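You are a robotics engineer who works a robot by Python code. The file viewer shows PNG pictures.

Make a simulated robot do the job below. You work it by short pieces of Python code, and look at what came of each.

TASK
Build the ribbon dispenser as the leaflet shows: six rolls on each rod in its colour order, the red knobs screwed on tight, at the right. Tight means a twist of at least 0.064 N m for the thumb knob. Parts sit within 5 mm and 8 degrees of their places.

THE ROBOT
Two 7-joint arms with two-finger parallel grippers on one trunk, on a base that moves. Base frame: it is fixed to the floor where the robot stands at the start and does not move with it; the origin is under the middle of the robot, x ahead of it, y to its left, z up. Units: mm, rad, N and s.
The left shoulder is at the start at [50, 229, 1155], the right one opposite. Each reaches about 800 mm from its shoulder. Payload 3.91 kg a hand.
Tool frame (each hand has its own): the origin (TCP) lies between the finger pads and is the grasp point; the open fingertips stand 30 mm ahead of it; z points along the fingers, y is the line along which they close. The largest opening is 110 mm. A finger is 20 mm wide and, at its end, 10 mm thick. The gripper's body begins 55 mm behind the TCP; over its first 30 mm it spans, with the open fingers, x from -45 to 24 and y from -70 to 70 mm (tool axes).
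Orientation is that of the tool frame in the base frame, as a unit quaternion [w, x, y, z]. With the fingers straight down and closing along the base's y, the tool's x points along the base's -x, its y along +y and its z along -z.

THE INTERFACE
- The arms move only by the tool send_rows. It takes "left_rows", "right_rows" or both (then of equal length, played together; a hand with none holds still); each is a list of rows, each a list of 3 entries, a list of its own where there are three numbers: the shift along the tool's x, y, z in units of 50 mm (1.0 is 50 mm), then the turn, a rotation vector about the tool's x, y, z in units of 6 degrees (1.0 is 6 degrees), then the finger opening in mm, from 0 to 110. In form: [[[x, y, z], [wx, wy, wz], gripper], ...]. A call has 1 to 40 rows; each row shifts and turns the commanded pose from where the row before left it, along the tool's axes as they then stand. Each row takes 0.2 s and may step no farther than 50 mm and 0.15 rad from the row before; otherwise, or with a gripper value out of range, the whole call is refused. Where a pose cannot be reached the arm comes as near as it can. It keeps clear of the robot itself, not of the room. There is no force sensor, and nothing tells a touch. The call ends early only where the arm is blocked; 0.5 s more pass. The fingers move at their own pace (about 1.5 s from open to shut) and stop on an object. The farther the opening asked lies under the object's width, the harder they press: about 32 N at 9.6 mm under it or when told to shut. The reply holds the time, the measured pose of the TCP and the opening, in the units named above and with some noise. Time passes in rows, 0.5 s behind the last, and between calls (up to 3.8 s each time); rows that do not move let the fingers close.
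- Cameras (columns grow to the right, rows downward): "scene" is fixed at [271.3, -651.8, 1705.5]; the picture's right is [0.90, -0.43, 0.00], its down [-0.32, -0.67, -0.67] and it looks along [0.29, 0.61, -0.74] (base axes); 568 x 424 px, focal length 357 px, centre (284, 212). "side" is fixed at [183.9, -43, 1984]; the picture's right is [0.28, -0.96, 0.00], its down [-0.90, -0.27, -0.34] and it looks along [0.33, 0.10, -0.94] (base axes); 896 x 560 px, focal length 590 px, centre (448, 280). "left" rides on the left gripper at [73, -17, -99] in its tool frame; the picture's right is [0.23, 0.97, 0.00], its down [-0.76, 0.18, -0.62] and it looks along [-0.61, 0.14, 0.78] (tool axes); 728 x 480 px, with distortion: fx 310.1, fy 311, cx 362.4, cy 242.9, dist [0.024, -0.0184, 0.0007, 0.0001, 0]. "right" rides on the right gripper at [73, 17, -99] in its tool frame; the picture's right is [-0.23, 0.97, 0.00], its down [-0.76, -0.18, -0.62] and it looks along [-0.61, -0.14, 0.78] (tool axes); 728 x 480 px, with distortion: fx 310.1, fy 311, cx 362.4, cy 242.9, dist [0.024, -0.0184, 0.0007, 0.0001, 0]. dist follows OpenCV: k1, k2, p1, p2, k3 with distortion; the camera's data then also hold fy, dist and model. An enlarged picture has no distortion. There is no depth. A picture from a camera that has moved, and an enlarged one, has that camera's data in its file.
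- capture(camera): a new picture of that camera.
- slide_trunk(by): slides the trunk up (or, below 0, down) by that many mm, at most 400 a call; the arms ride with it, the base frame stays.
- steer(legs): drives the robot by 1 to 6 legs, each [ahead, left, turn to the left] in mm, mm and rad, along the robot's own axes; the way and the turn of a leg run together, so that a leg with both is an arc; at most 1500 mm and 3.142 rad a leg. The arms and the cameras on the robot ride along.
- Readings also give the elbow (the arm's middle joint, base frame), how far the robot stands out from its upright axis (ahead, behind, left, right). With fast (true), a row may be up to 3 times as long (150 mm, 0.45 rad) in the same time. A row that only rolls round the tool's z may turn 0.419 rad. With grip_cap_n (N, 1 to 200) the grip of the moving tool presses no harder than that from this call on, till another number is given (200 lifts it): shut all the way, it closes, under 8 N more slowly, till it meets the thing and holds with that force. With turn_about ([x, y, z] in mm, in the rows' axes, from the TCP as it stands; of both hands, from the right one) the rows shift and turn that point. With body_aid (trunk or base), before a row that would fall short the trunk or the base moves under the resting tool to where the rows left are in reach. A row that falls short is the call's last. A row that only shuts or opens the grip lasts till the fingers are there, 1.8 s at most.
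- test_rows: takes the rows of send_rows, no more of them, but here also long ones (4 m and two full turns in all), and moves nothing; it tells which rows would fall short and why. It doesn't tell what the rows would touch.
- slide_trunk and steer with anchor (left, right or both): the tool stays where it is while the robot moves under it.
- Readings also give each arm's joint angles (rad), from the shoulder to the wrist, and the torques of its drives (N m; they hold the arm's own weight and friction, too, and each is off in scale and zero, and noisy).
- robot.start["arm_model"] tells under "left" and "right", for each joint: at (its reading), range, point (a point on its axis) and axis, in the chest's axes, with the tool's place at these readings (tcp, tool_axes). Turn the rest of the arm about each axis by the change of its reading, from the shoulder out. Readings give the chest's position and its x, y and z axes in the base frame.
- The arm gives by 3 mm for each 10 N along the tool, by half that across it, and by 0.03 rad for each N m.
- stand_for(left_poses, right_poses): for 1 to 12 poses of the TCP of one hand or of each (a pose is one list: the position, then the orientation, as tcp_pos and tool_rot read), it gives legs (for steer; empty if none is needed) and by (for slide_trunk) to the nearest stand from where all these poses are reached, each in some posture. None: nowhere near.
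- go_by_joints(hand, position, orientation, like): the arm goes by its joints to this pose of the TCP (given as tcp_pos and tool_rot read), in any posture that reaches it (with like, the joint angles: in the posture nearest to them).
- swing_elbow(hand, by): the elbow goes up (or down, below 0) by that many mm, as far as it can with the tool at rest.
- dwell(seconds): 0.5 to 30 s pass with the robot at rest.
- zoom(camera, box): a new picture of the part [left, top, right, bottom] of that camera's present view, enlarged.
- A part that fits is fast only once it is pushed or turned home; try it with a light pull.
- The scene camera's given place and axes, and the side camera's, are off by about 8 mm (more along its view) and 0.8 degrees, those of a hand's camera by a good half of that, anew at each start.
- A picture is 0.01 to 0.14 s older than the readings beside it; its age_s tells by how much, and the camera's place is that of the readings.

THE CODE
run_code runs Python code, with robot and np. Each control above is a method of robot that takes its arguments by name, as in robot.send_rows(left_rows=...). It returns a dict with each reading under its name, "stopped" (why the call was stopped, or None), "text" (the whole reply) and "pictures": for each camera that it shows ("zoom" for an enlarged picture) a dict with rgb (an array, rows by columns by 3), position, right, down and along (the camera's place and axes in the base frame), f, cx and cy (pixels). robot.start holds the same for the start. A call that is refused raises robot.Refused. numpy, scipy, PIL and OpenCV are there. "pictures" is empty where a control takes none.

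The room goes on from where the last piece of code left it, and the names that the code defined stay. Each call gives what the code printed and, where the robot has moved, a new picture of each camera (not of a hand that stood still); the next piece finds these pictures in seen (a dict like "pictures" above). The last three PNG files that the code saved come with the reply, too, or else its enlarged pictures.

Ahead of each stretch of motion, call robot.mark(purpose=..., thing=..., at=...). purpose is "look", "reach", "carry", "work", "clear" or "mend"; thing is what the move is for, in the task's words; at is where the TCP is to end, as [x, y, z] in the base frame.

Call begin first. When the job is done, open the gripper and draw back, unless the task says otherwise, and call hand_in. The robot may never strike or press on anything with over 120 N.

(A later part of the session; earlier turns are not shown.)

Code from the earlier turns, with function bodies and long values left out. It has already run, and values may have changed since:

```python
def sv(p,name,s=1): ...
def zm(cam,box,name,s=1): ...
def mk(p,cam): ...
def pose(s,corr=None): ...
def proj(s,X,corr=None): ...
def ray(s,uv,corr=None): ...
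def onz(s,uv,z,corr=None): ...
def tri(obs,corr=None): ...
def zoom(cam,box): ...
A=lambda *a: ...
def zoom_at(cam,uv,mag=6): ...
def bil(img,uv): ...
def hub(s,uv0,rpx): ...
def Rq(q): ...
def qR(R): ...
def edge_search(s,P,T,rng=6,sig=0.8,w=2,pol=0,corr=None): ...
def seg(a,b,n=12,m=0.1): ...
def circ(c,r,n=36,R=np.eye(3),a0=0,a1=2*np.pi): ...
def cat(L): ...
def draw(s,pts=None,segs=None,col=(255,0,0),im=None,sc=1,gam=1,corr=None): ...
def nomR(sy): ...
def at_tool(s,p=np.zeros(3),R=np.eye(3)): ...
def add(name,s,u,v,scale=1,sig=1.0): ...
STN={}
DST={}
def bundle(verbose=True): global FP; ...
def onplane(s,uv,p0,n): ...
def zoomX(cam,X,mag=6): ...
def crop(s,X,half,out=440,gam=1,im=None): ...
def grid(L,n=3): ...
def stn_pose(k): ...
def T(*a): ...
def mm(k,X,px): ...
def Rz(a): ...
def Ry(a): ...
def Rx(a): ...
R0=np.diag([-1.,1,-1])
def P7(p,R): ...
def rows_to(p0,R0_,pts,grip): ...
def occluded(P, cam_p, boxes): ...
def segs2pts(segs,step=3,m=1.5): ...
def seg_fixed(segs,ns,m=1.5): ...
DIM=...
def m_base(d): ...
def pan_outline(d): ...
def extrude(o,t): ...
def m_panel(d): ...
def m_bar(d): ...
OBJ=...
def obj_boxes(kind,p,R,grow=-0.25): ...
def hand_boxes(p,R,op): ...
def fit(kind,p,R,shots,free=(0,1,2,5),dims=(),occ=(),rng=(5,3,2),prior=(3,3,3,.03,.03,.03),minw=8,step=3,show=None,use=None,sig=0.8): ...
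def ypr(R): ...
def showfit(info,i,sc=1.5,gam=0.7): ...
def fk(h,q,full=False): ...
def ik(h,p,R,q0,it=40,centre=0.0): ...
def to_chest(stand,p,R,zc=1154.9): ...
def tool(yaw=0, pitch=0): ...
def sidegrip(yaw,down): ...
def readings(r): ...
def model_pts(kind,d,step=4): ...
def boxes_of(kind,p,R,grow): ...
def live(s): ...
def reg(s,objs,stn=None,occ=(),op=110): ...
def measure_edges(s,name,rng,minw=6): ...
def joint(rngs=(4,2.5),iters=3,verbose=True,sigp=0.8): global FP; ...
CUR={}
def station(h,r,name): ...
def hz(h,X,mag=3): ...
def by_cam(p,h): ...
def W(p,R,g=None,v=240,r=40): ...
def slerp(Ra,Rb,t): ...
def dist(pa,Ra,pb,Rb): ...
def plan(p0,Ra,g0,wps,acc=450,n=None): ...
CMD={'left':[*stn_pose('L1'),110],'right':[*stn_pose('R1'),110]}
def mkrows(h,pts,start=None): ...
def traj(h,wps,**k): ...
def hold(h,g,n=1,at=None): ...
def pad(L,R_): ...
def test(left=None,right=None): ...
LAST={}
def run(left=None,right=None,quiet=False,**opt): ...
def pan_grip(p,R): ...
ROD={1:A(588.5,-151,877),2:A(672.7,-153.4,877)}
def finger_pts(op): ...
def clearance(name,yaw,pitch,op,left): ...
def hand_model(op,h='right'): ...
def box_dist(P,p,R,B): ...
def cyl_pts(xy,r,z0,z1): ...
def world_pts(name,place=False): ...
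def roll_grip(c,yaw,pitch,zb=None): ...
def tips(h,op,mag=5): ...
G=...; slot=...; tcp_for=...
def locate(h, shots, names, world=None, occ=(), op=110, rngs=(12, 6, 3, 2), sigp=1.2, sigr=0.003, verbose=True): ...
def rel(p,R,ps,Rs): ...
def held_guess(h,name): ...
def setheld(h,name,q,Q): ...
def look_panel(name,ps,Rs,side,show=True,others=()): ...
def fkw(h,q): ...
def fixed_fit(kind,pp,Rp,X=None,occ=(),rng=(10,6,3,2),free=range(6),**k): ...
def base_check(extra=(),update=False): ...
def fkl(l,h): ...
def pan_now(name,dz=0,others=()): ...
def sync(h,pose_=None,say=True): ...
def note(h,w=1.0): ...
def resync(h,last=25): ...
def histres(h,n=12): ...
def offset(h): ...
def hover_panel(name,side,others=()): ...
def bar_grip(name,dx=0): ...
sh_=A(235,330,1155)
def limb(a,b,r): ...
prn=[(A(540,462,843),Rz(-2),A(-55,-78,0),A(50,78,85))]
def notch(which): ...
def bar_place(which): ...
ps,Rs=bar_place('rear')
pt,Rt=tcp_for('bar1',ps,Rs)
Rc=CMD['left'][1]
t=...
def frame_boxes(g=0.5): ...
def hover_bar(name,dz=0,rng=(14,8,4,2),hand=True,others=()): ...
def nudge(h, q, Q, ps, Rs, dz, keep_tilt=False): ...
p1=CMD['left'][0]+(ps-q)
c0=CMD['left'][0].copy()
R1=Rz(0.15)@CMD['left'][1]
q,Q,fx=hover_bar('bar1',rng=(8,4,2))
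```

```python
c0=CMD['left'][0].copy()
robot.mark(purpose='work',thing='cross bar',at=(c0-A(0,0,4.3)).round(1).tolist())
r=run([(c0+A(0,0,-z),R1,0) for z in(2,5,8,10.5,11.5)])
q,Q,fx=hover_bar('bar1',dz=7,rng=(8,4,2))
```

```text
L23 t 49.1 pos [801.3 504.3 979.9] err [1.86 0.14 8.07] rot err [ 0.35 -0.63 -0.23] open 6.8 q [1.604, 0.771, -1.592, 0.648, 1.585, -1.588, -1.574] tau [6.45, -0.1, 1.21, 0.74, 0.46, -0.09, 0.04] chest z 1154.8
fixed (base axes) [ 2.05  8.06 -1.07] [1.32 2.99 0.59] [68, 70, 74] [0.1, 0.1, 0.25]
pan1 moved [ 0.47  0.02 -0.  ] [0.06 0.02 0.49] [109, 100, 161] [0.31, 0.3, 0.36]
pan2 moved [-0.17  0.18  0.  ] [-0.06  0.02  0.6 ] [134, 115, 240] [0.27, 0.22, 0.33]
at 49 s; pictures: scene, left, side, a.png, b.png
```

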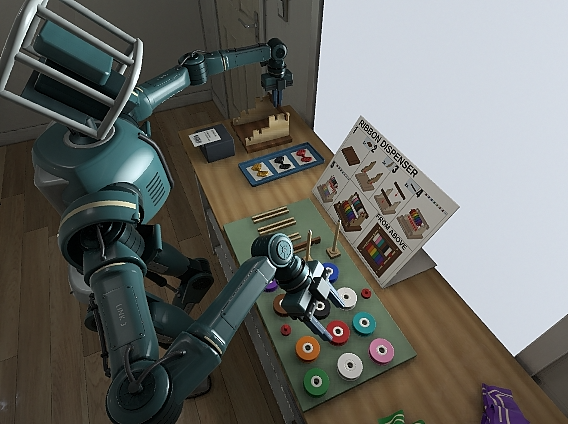

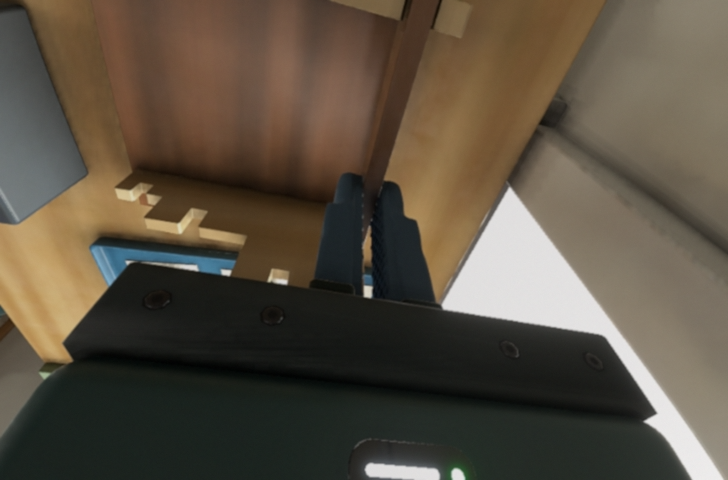

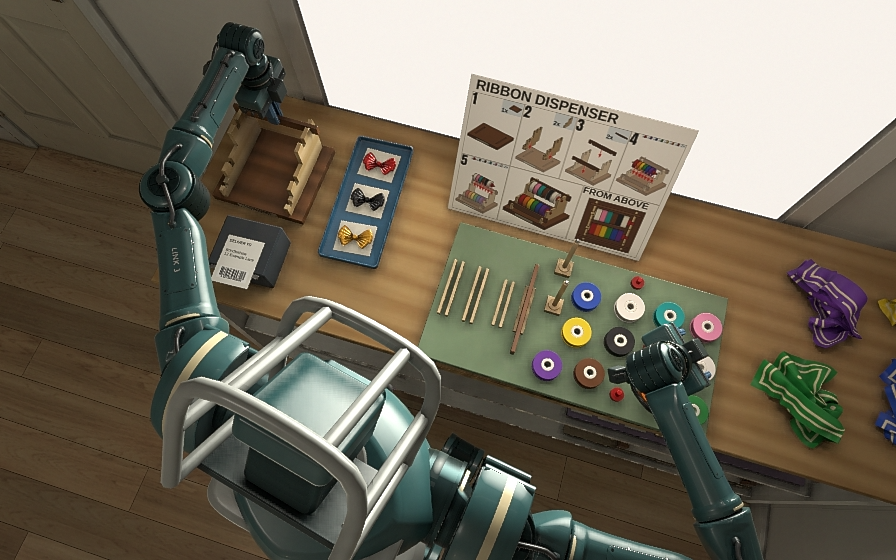

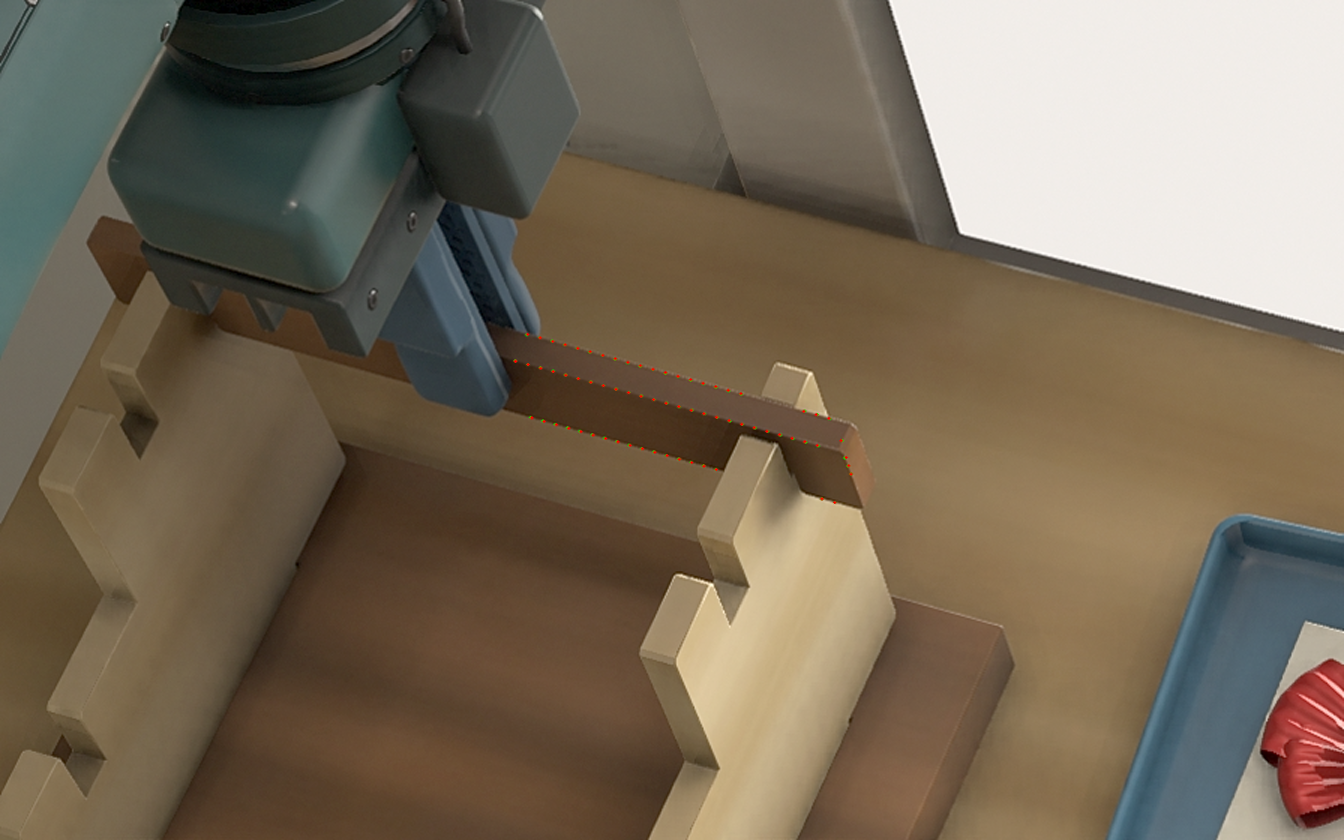

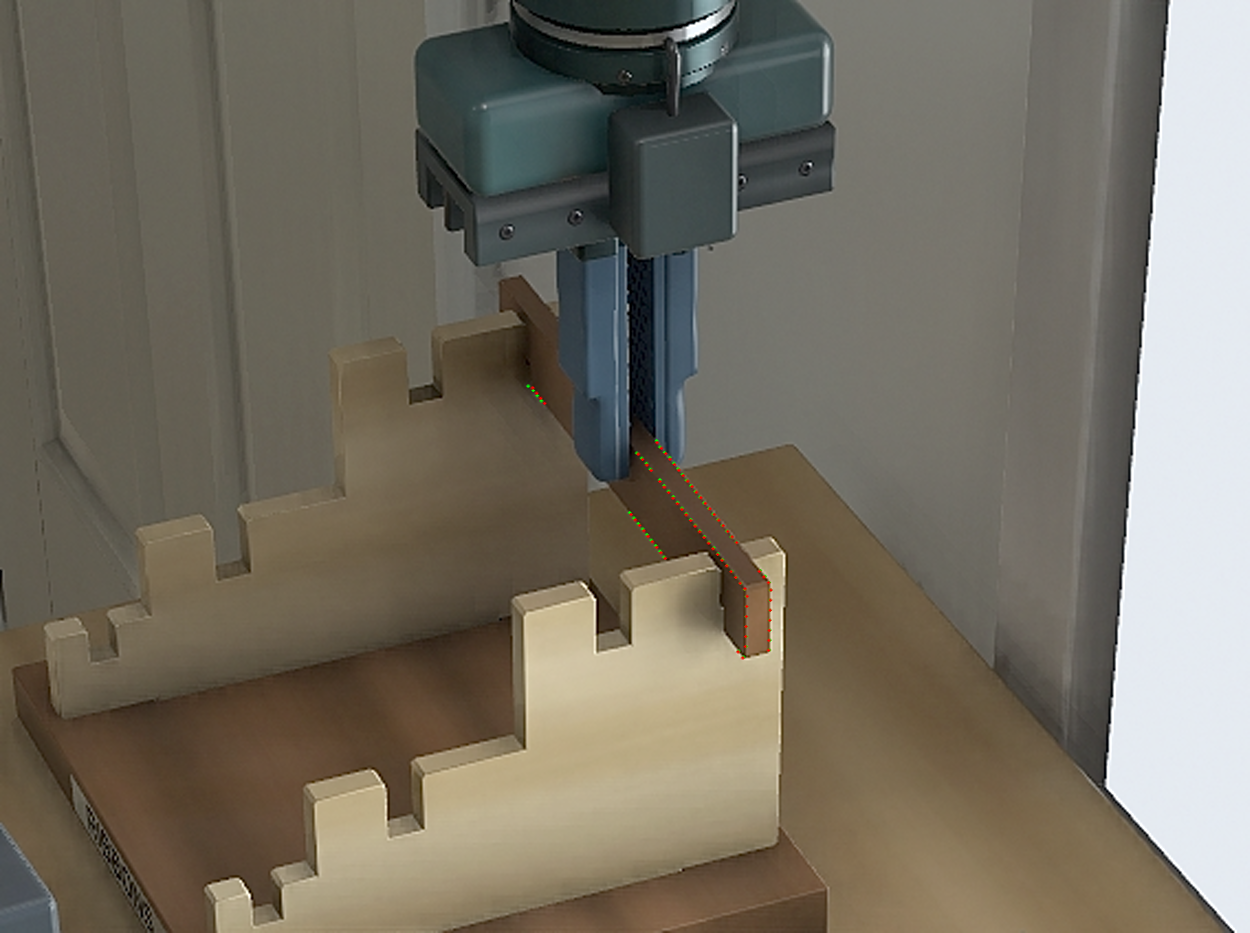

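```python
hb=hand_boxes(*CMD['left'][:2],8)
q,Q,_,inf=fit('bar',ps+A(0.2,-0.8,0),Rs,fx,free=range(6),occ=hb+frame_boxes(0.2),rng=(6,3,2),prior=(1,1,1,.01,.01,.01)); print(q-ps,ypr(Rs.T@Q),inf['n'],inf['mad']); OBJ['bar1']=('bar',ps.copy(),Rs)
assert abs(q[2]-ps[2])<1.5
Rc=CMD['left'][1]; c0=CMD['left'][0]+A(0,0,7)
robot.mark(purpose='clear',thing='cross bar',at=(c0+A(0,0,45)).round(1).tolist())
r=run([(c0-A(0,0,3),Rc,0),(c0,Rc,0),(c0,Rc,28),(c0,Rc,28)],quiet=True)
pg,Rg=bar_grip('bar2',-36); print(pg)
robot.mark(purpose='reach',thing='cross bar',at=pg.round(1).tolist())
t=traj('left',[W(c0+A(0,0,55),Rc,r=25),W(A(660,300,1040),slerp(Rc,Rg,0.45),r=120),W(pg+A(-6,75,85),Rg,r=60),W(pg+A(-3,0,55),Rg,r=25),W(pg+A(0,0,22),Rg,v=130)])
rodp=np.vstack([cyl_pts(ROD[1],5,877,1008),cyl_pts(ROD[2],5,877,1008)])
print(min(box_dist(rodp,p,R,hand_model(28,'left')).min() for p,R,g in t+[(pg,Rg,0)]),test(t))
r=run(t)
hs=[hz('left',A(600,-97,880),3),hz('left',A(500,-97,880),3),hz('left',A(545,-205,878),3),hz('left',A(470,-170,878),3)]
DST[CUR['left']]=np.r_[(CMD['left'][0]-STN[CUR['left']][0])*0.4,0,0,0]
B=locate('left',hs,['bar2','blue','yellow','purple'],op=28,rngs=(20,12,6,3,2)); note('left'); print(offset('left'))
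```

```text
[ 1.04 -0.81  0.27] [-0.44 -0.    0.69] [90, 92, 91] [0.17, 0.16, 0.2]
[529.17 -96.11 900.9 ]
7.887360349455015 every row is in reach
L25 t 54.4 pos [529.8 -95.1 924.1] err [0.63 1.01 1.2 ] rot err [ 0.11 -0.12  0.04] open 27.6 q [1.581, -0.208, -1.728, 1.246, 1.63, -1.424, 1.576] tau [13.01, 0.69, 6.39, -0.12, 0.05, 0.1, 0.02] chest z 1157.9
L25 d [ 0.55 -0.47  1.45] [-0.02  0.03 -0.01] n 181 mad 0.34 tcp [530.35 -95.57 925.55]
[1.18 0.53 2.66]
at 54 s; pictures: scene, left, side, 313_zoom.png, 314_zoom.png, 315_zoom.png
```

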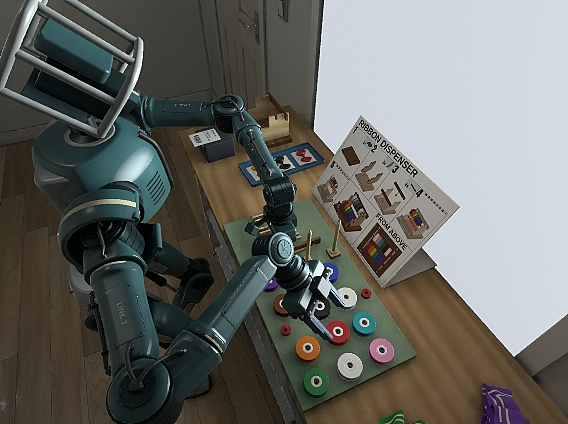

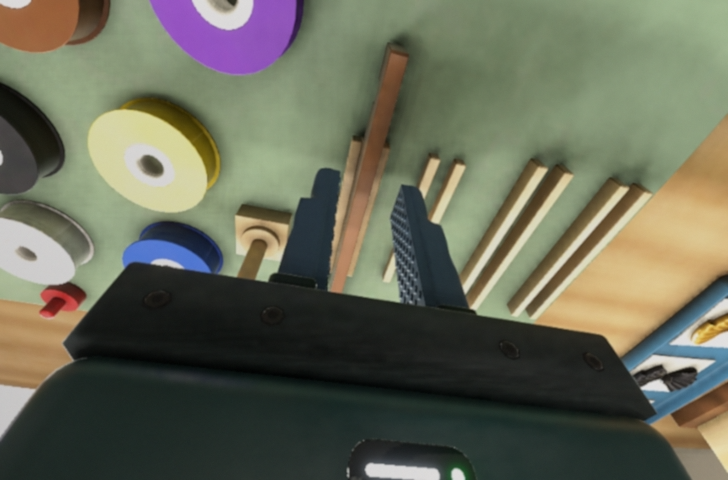

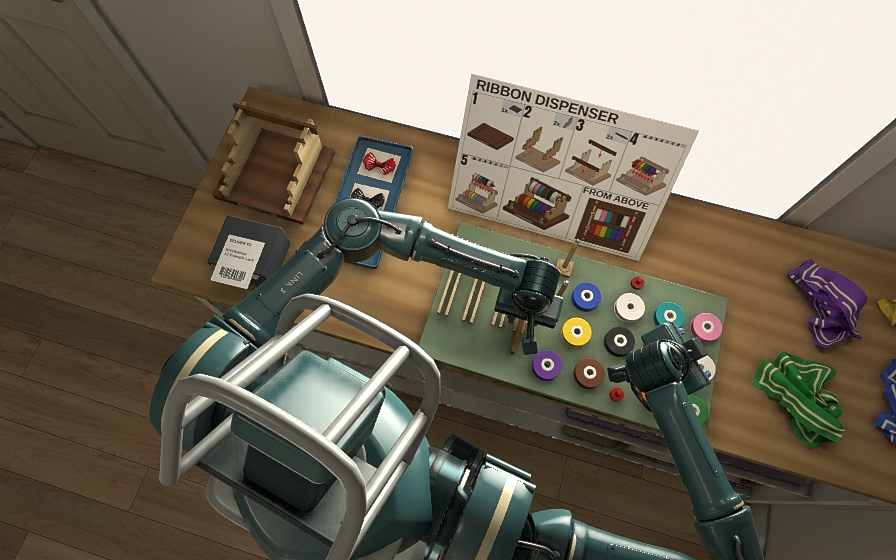

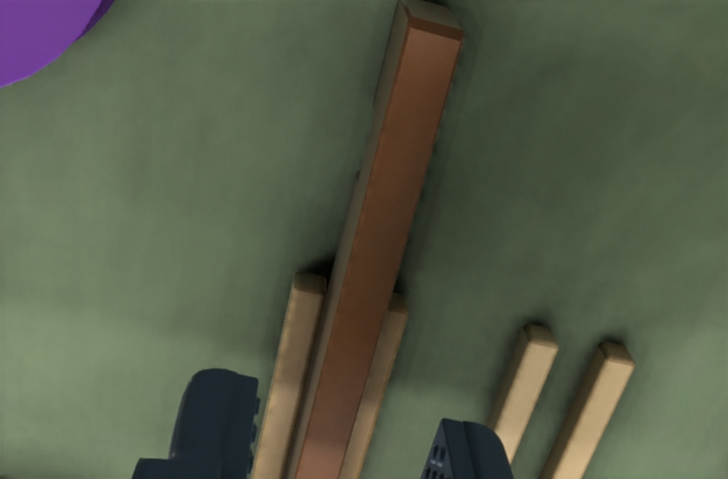

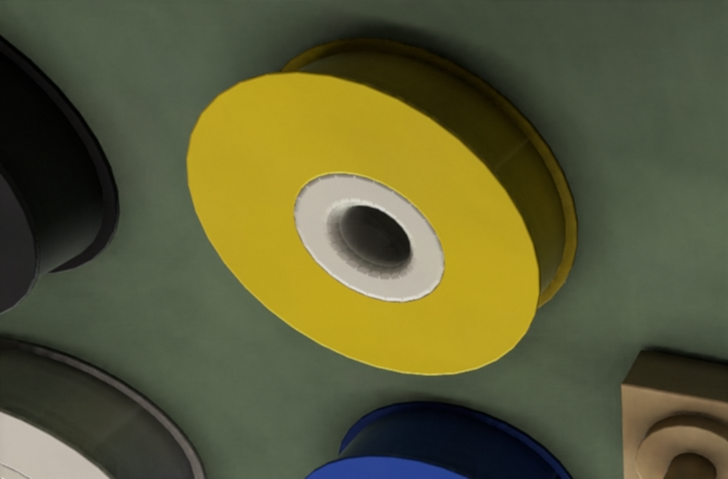

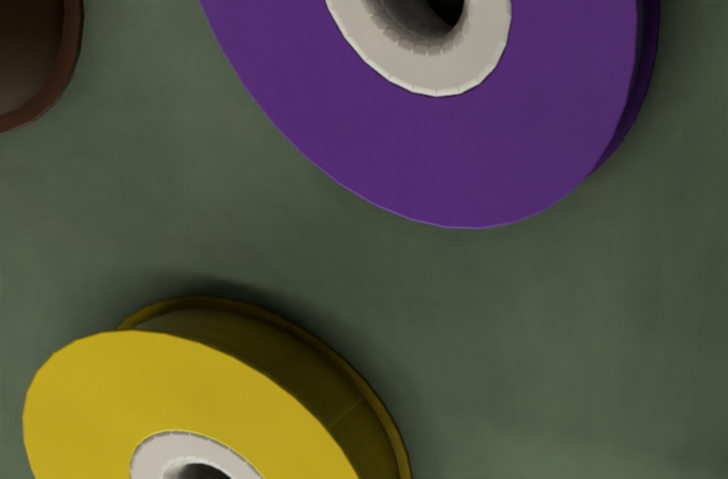

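```python
def measure_frame(extra=(),others=('bar1',)):
    sh=[zoomX(c,X) for X in (A(727,578,900),A(723,431,900),A(680,505,880),A(770,505,920)) for c in('side','scene')]
    el=A(*LAST['left_elbow']); wr=CMD['left'][0]-CMD['left'][1][:,2]*190
    oc=[limb(sh_,el,52),limb(el,wr,42)]+prn+list(extra)+[b for o in others for b in obj_boxes(*OBJ[o],1)]
    q,Q,_,inf=fit(*OBJ['base'],sh,free=(0,1,5),occ=oc+frame_boxes(1),rng=(5,3,2),minw=5); print('base',*rel(q,Q,*OBJ['base'][1:]),inf['n'],inf['mad']); OBJ['base']=('base',q,Q)
    for nm,side,o in(('pan1',1,'pan2'),('pan2',-1,'pan1')):
        q,Q,_,inf=fit(*OBJ[nm],sh,free=(0,1,3,5),occ=oc+obj_boxes(*OBJ[o],1)+obj_boxes(*OBJ['base'],-0.3),rng=(6,3,2)); print(nm,*rel(q,Q,*slot(side)),inf['n'],inf['mad']); OBJ[nm]=('panel',q,Q)
    return sh
sh=measure_frame(); sv(sh[6],'c.png',1.5)
off=offset('left')
t=traj('left',[W(pg-off,Rg,v=100)]); t+=hold('left',0,at=t[-1]); r=run(t)
assert 4<r['left_opening']<9
hs=[hz('left',A(490,-97,880),3),hz('left',A(545,-205,878),3),hz('left',A(470,-170,878),3)]
DST[CUR['left']]=np.r_[pg-STN[CUR['left']][0],0,0,0]
B=locate('left',hs,['yellow','purple'],op=8,rngs=(12,6,3,2)); note('left')
p_,R_=stn_pose(CUR['left']); g_=R_.T@(OBJ['bar2'][1]-p_); print(g_); G['bar2']=(A(g_[0],0,g_[2]),R0.T)
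ps,Rs=bar_place('front'); print(notch('front')); resync('left'); pt,Rt=tcp_for('bar2',ps,Rs); c0=CMD['left'][0]; Rc=CMD['left'][1]; print(ps,ypr(Rs),pt)
robot.mark(purpose='carry',thing='cross bar',at=pt.round(1).tolist())
t=traj('left',[W(c0+A(-2,2,50),Rc,r=25,v=170),W(A(535,10,985),slerp(Rc,Rt,0.08),r=50),W(A(630,330,1030),slerp(Rc,Rt,0.9),r=70),W(pt+A(-3,0,105),Rt,r=60),W(pt+A(0,0,24),Rt,v=130)])
fp_=np.vstack([model_pts('panel',DIM['panel'])[0]@OBJ[n][2].T+OBJ[n][1] for n in('pan1','pan2')]+[A(*[(x,y,930) for x in range(480,600,8) for y in range(385,545,8)])])
bb_=lambda p,R:box_dist(np.vstack([fp_,rodp]),p+R@G['bar2'][0],R@G['bar2'][1],[(A(-94.5,-4,0),A(94.5,4,24))]).min()
print([int(min(box_dist(np.vstack([rodp,fp_]),p,R,hand_model(8,'left')).min(),bb_(p,R))) for p,R,g in t],test(t))
```

```text
base [-0.01  0.08  0.  ] [-0.05  0.    0.  ] [64, 63, 231, 62, 259, 63, 114, 62] [0.52, 0.21, 0.16, 0.23, 0.2, 0.27, 0.22, 0.2]
pan1 [-0.11  0.05  0.8 ] [-0.06 -0.05  0.1 ] [232, 112, 146, 83, 146, 109, 202, 108] [0.33, 0.24, 0.36, 0.26, 0.28, 0.27, 0.31, 0.2]
pan2 [ 0.05 -0.28  0.67] [-0.19 -0.2   0.1 ] [165, 143, 239, 142, 214, 142, 166, 143] [0.35, 0.28, 0.34, 0.27, 0.32, 0.3, 0.3, 0.32]
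L26 t 56.0 pos [529.7 -96.5 898.4] err [1.71 0.14 0.16] rot err [-0.   -0.11  0.16] open 6.8 q [1.532, -0.218, -1.759, 1.229, 1.593, -1.389, 1.574] tau [12.76, -0.89, 5.91, 0.08, 0.11, 0.1, 0.02] chest z 1157.8
L26 d [-0.1   0.57  0.58] [ 0.1   0.07 -0.1 ] n 100 mad 0.24 tcp [529.6  -95.93 898.98]
[-35.54  -0.28  39.11]
[array([654.24, 581.19, 877.77]), array([649.95, 433.58, 877.44])]
[652.1  507.39 869.58] [-91.67   0.     0.  ] [653.13 542.92 908.69]
[9, 13, 20, 59, 101, 135, 168, 199, 175, 138, 104, 76, 60, 64, 66, 67, 63, 43, 18, 12, 4] every row is in reach
at 56 s; pictures: scene, left, side, c.png
```

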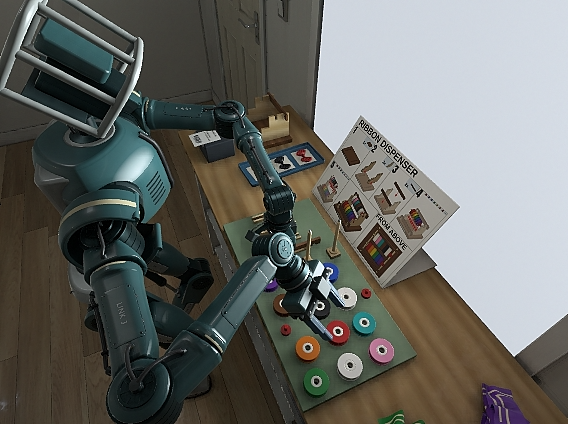

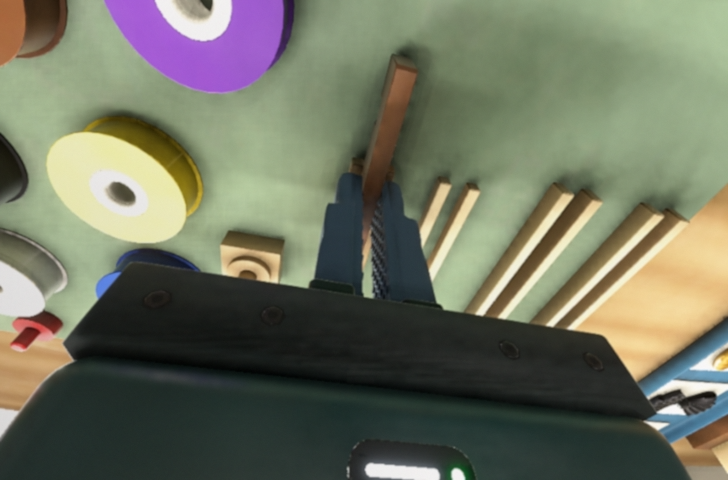

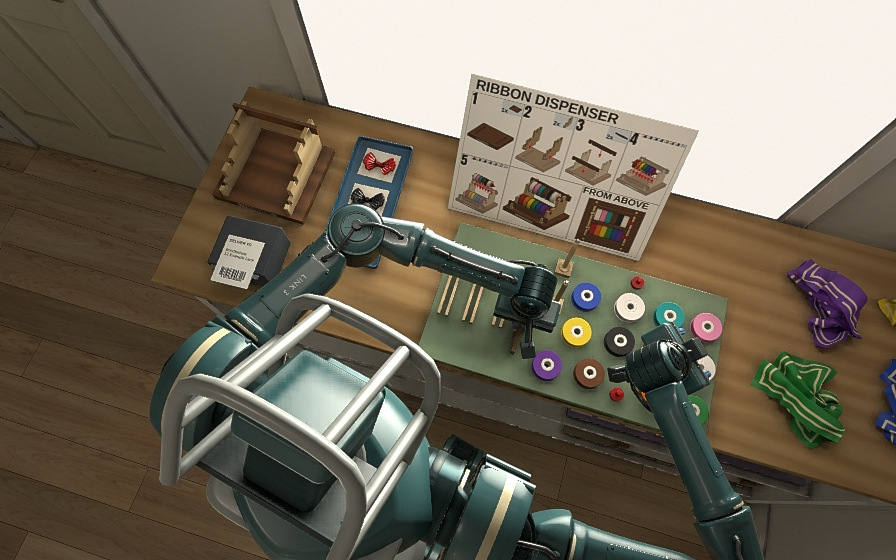

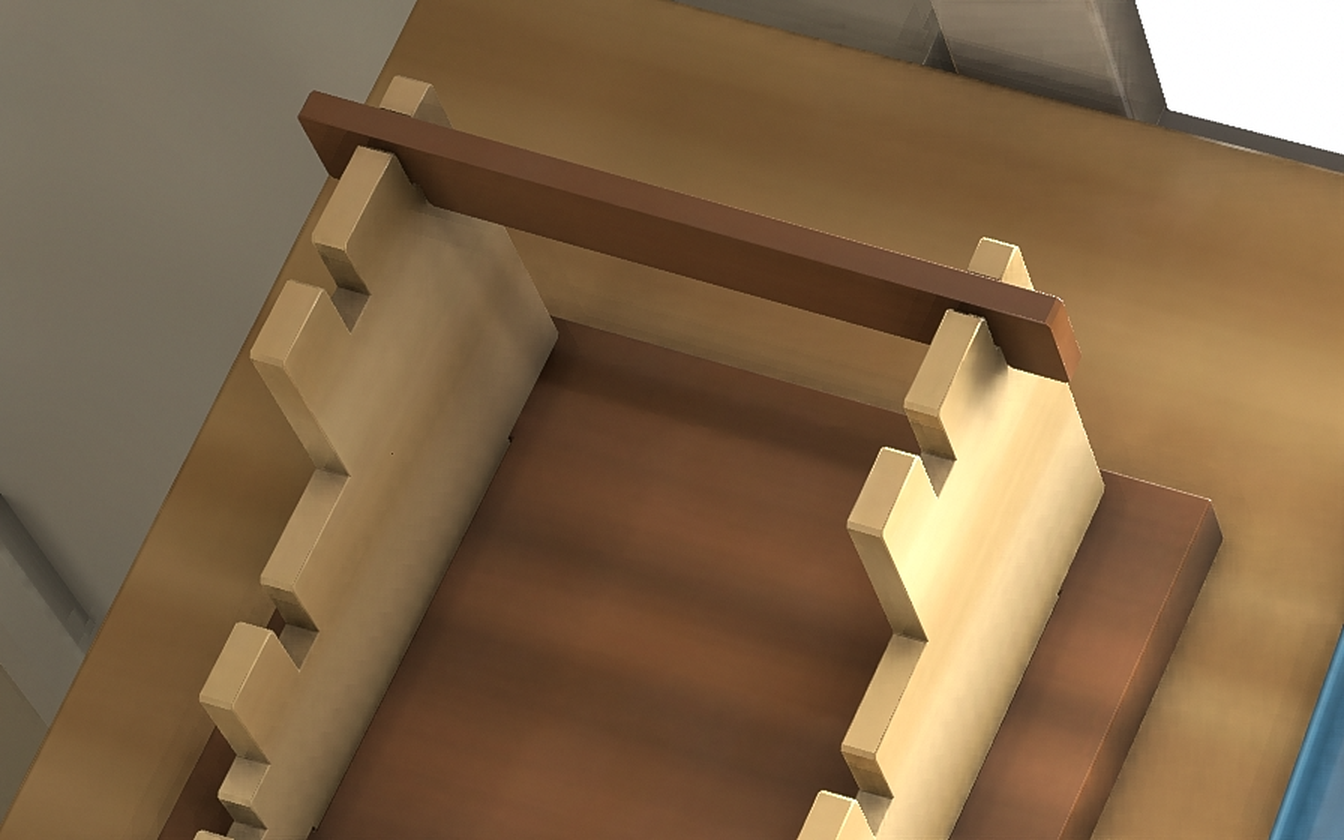

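```python
r=run(t)
q,Q,fx=hover_bar('bar2',others=['bar1'])
```

```text
L27 t 60.7 pos [656.8 544.9 930.6] err [ 3.67  1.98 -2.09] rot err [ 0.16 -0.16  0.21] open 6.8 q [1.539, 1.363, -1.642, 1.51, 1.569, -1.466, -1.295] tau [8.79, 0.65, 6.6, 0.4, 0.08, 0.0, -0.01] chest z 1153.6
fixed (base axes) [ 3.15 -2.66 22.82] [-0.13 -0.53 -0.18] [134, 136, 121] [0.26, 0.13, 0.2]
pan1 moved [ 0.02 -0.18  0.  ] [-0.3  -0.01 -0.18] [0, 0, 138] [None, None, 0.21]
pan2 moved [-0.11 -0.01  0.  ] [0.   0.   0.01] [150, 170, 240] [0.31, 0.26, 0.3]
at 61 s; pictures: scene, left, side, a.png, b.png
```

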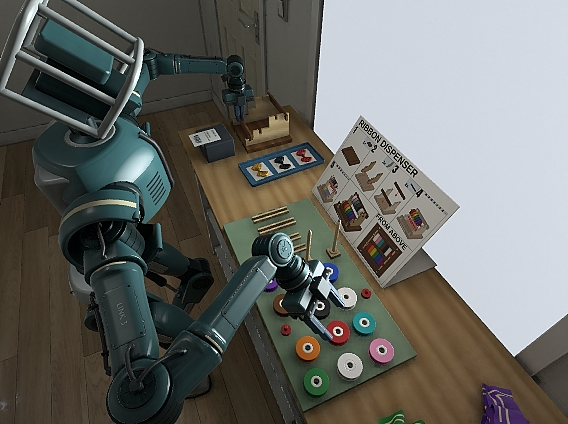

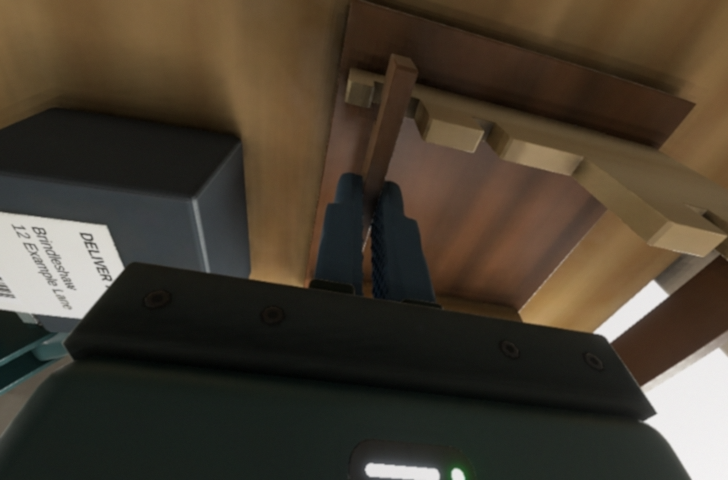

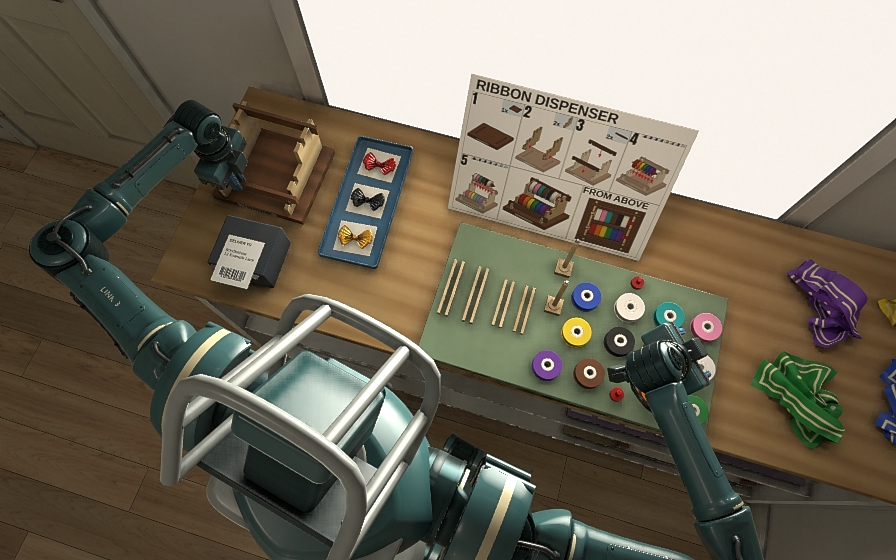

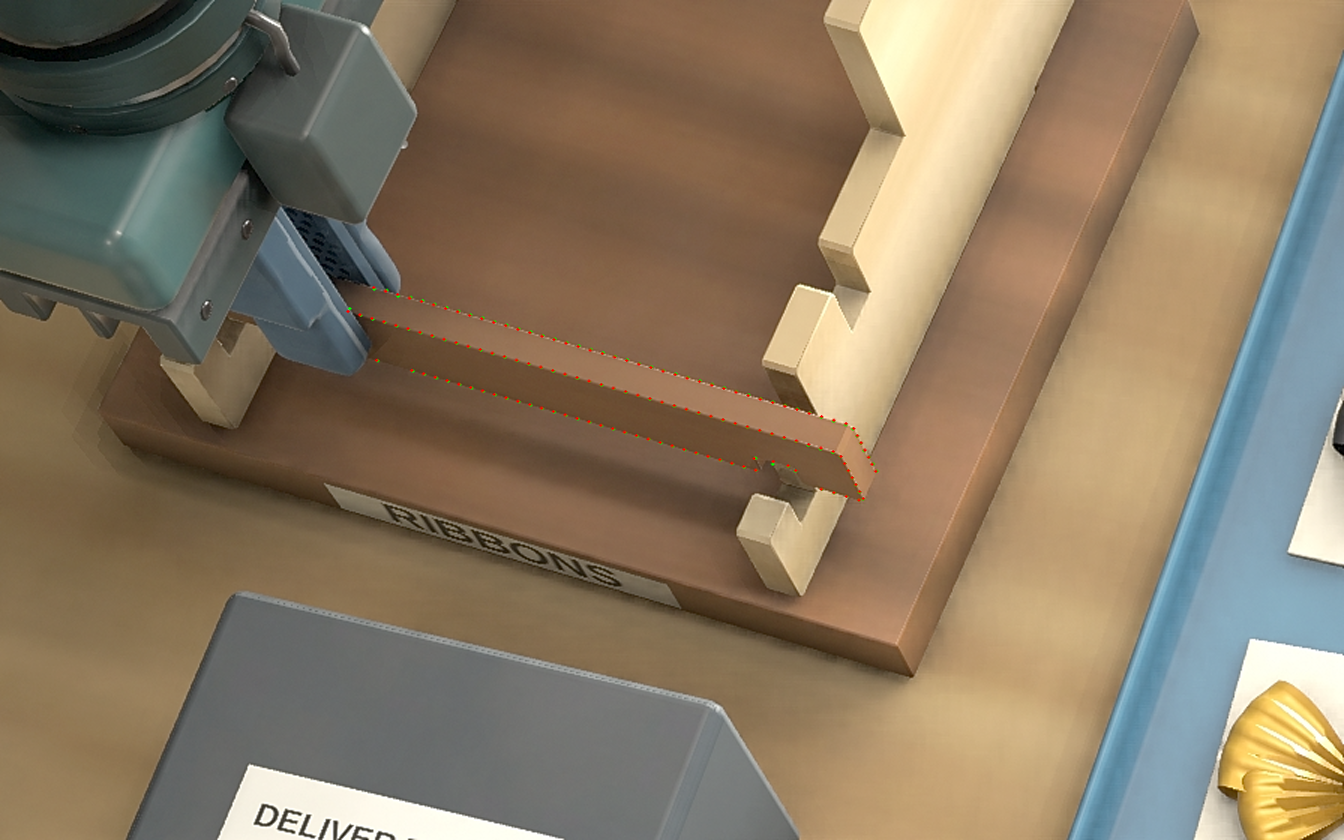

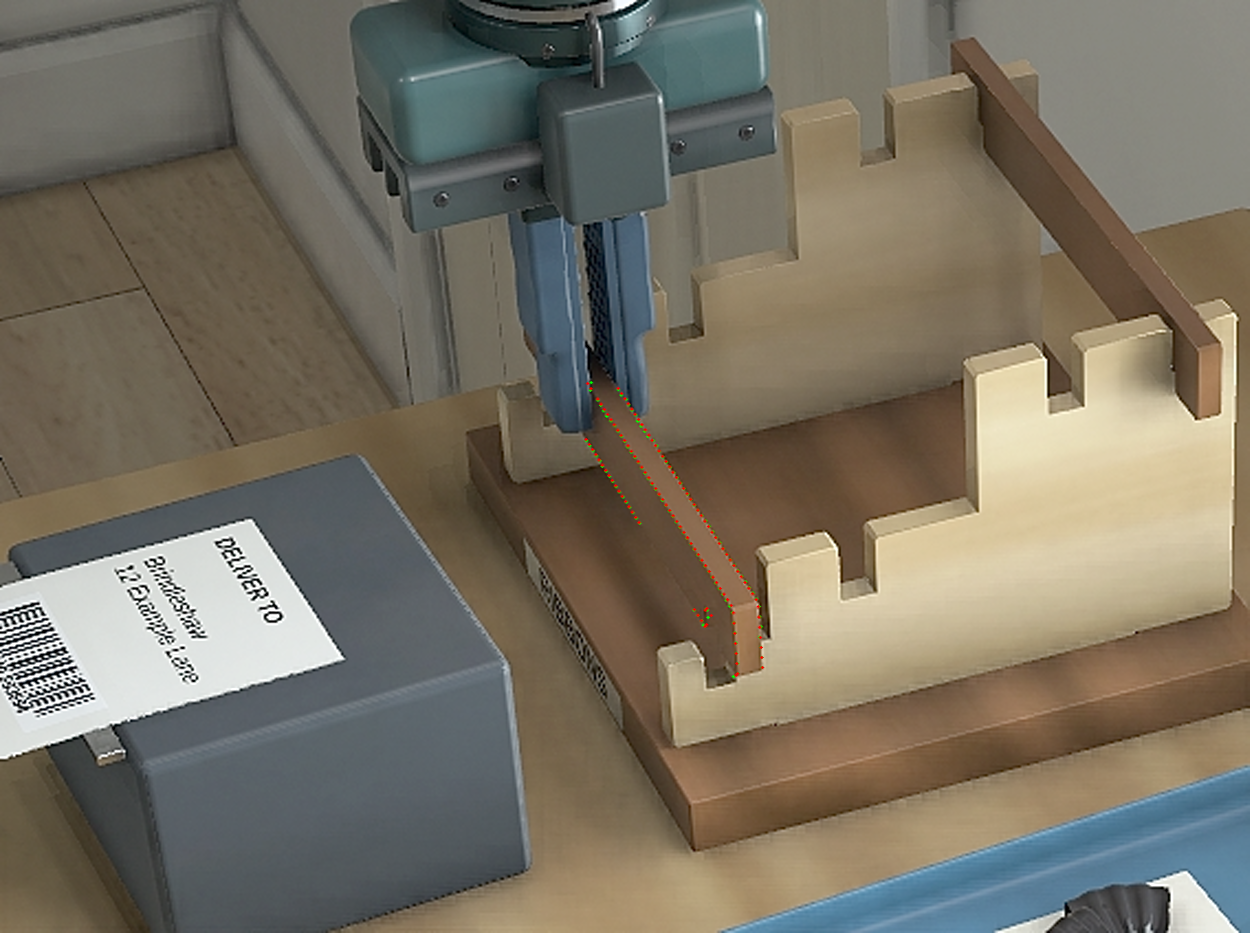

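```python
p1,R1=nudge('left',q,Q,ps,Rs,0); c0=CMD['left'][0].copy(); print(p1-c0)
r=run([(A(*(c0+(p1-c0)*f)[:2],p1[2]+z),slerp(CMD['left'][1],R1,f),0) for f,z in[(0.6,22.3),(1,20.5),(1,17.5),(1,14),(1,11.5),(1,10.5)]])
q,Q,fx=hover_bar('bar2',others=['bar1'],rng=(12,8,4,2))
```

```text
[ -3.37   2.28 -22.48]
L28 t 62.2 pos [650.8 546.3 919.1] err [ 1.05  1.1  -1.61] rot err [-0.2  -0.29  0.23] open 6.8 q [1.513, 1.379, -1.649, 1.529, 1.559, -1.429, -1.29] tau [7.69, 1.2, 5.94, 0.57, -0.03, -0.04, 0.03] chest z 1153.6
fixed (base axes) [-1.74 -0.34 12.2 ] [0.01 0.23 0.11] [136, 136, 116] [0.18, 0.24, 0.15]
pan1 moved [ 0.03  0.09 -0.  ] [-0.41 -0.   -0.01] [0, 0, 125] [None, None, 0.24]
pan2 moved [-0.24  0.28  0.  ] [-0.18  0.    0.09] [136, 164, 203] [0.28, 0.27, 0.2]
at 62 s; pictures: scene, left, side, a.png, b.png
```

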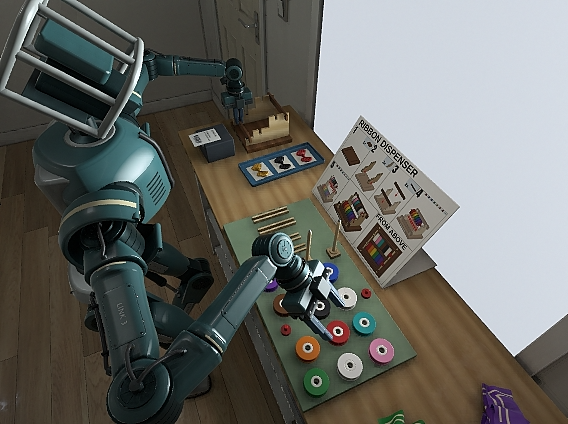

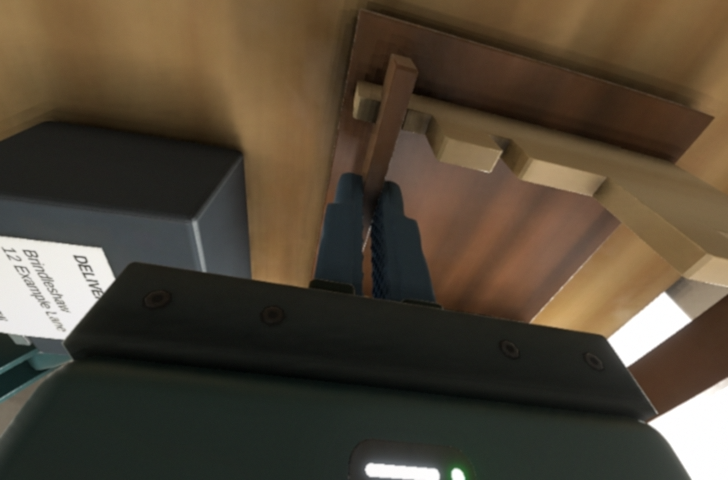

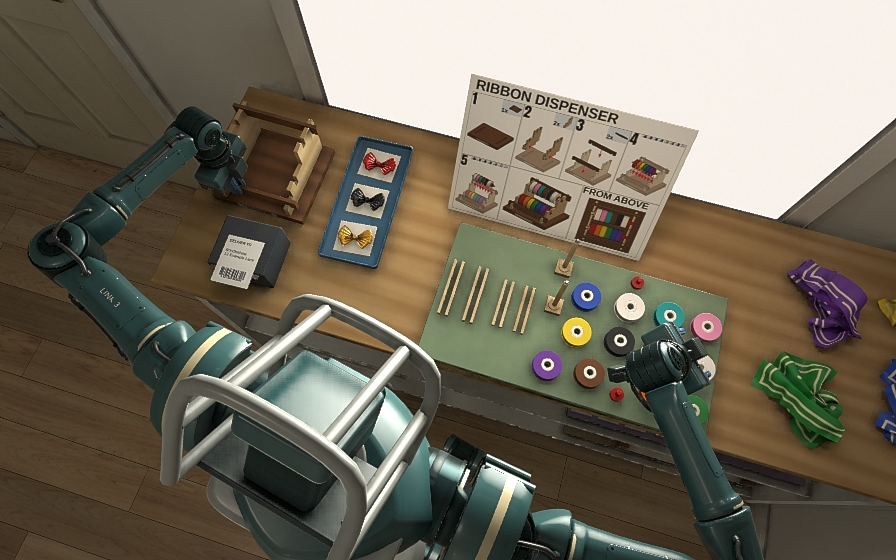

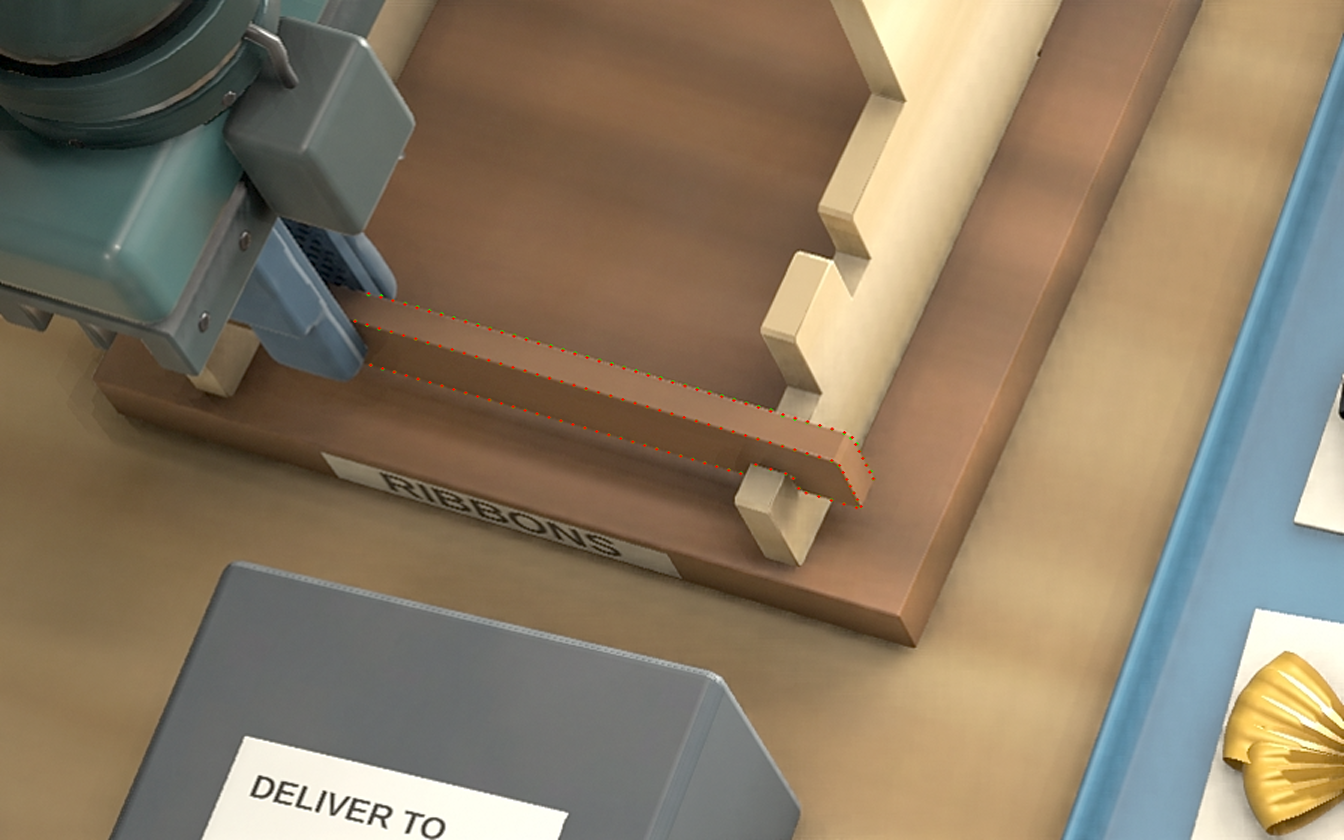

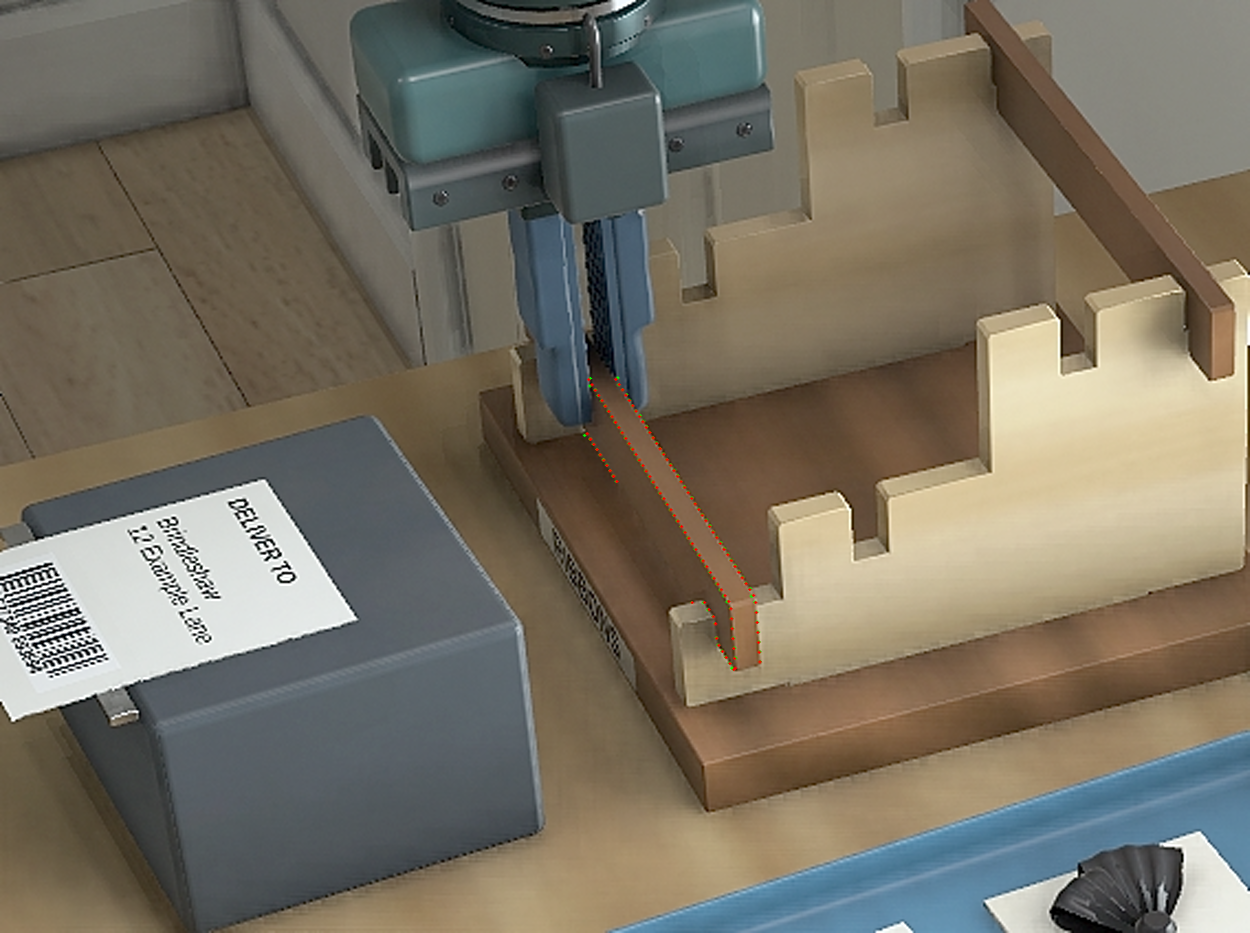

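```python
c0=CMD['left'][0].copy(); R1=CMD['left'][1]
r=run([(c0+A(x,y,z),R1,0) for x,y,z in[(1.1,0.2,0.6),(1.5,0.3,-0.5),(1.5,0.3,-2.5),(1.5,0.3,-5),(1.5,0.3,-7)]])
q,Q,fx=hover_bar('bar2',others=['bar1'],rng=(12,8,4,2))
```

```text
L29 t 63.5 pos [653.2 545.  912.1] err [ 1.95 -0.5  -1.61] rot err [ 0.04 -0.22  0.07] open 6.8 q [1.499, 1.37, -1.653, 1.524, 1.55, -1.412, -1.288] tau [7.81, 0.32, 5.94, 0.27, 0.22, -0.26, 0.09] chest z 1153.6
fixed (base axes) [-0.52 -0.84  5.59] [-0.12  0.45  0.28] [114, 120, 131] [0.2, 0.27, 0.16]
pan1 moved [-0.34  0.7  -0.  ] [-0.35  0.01  0.34] [0, 0, 113] [None, None, 0.18]
pan2 moved [-0.23  0.13  0.  ] [-0.12 -0.   -0.03] [133, 163, 235] [0.29, 0.27, 0.27]
at 64 s; pictures: scene, left, side, a.png, b.png
```

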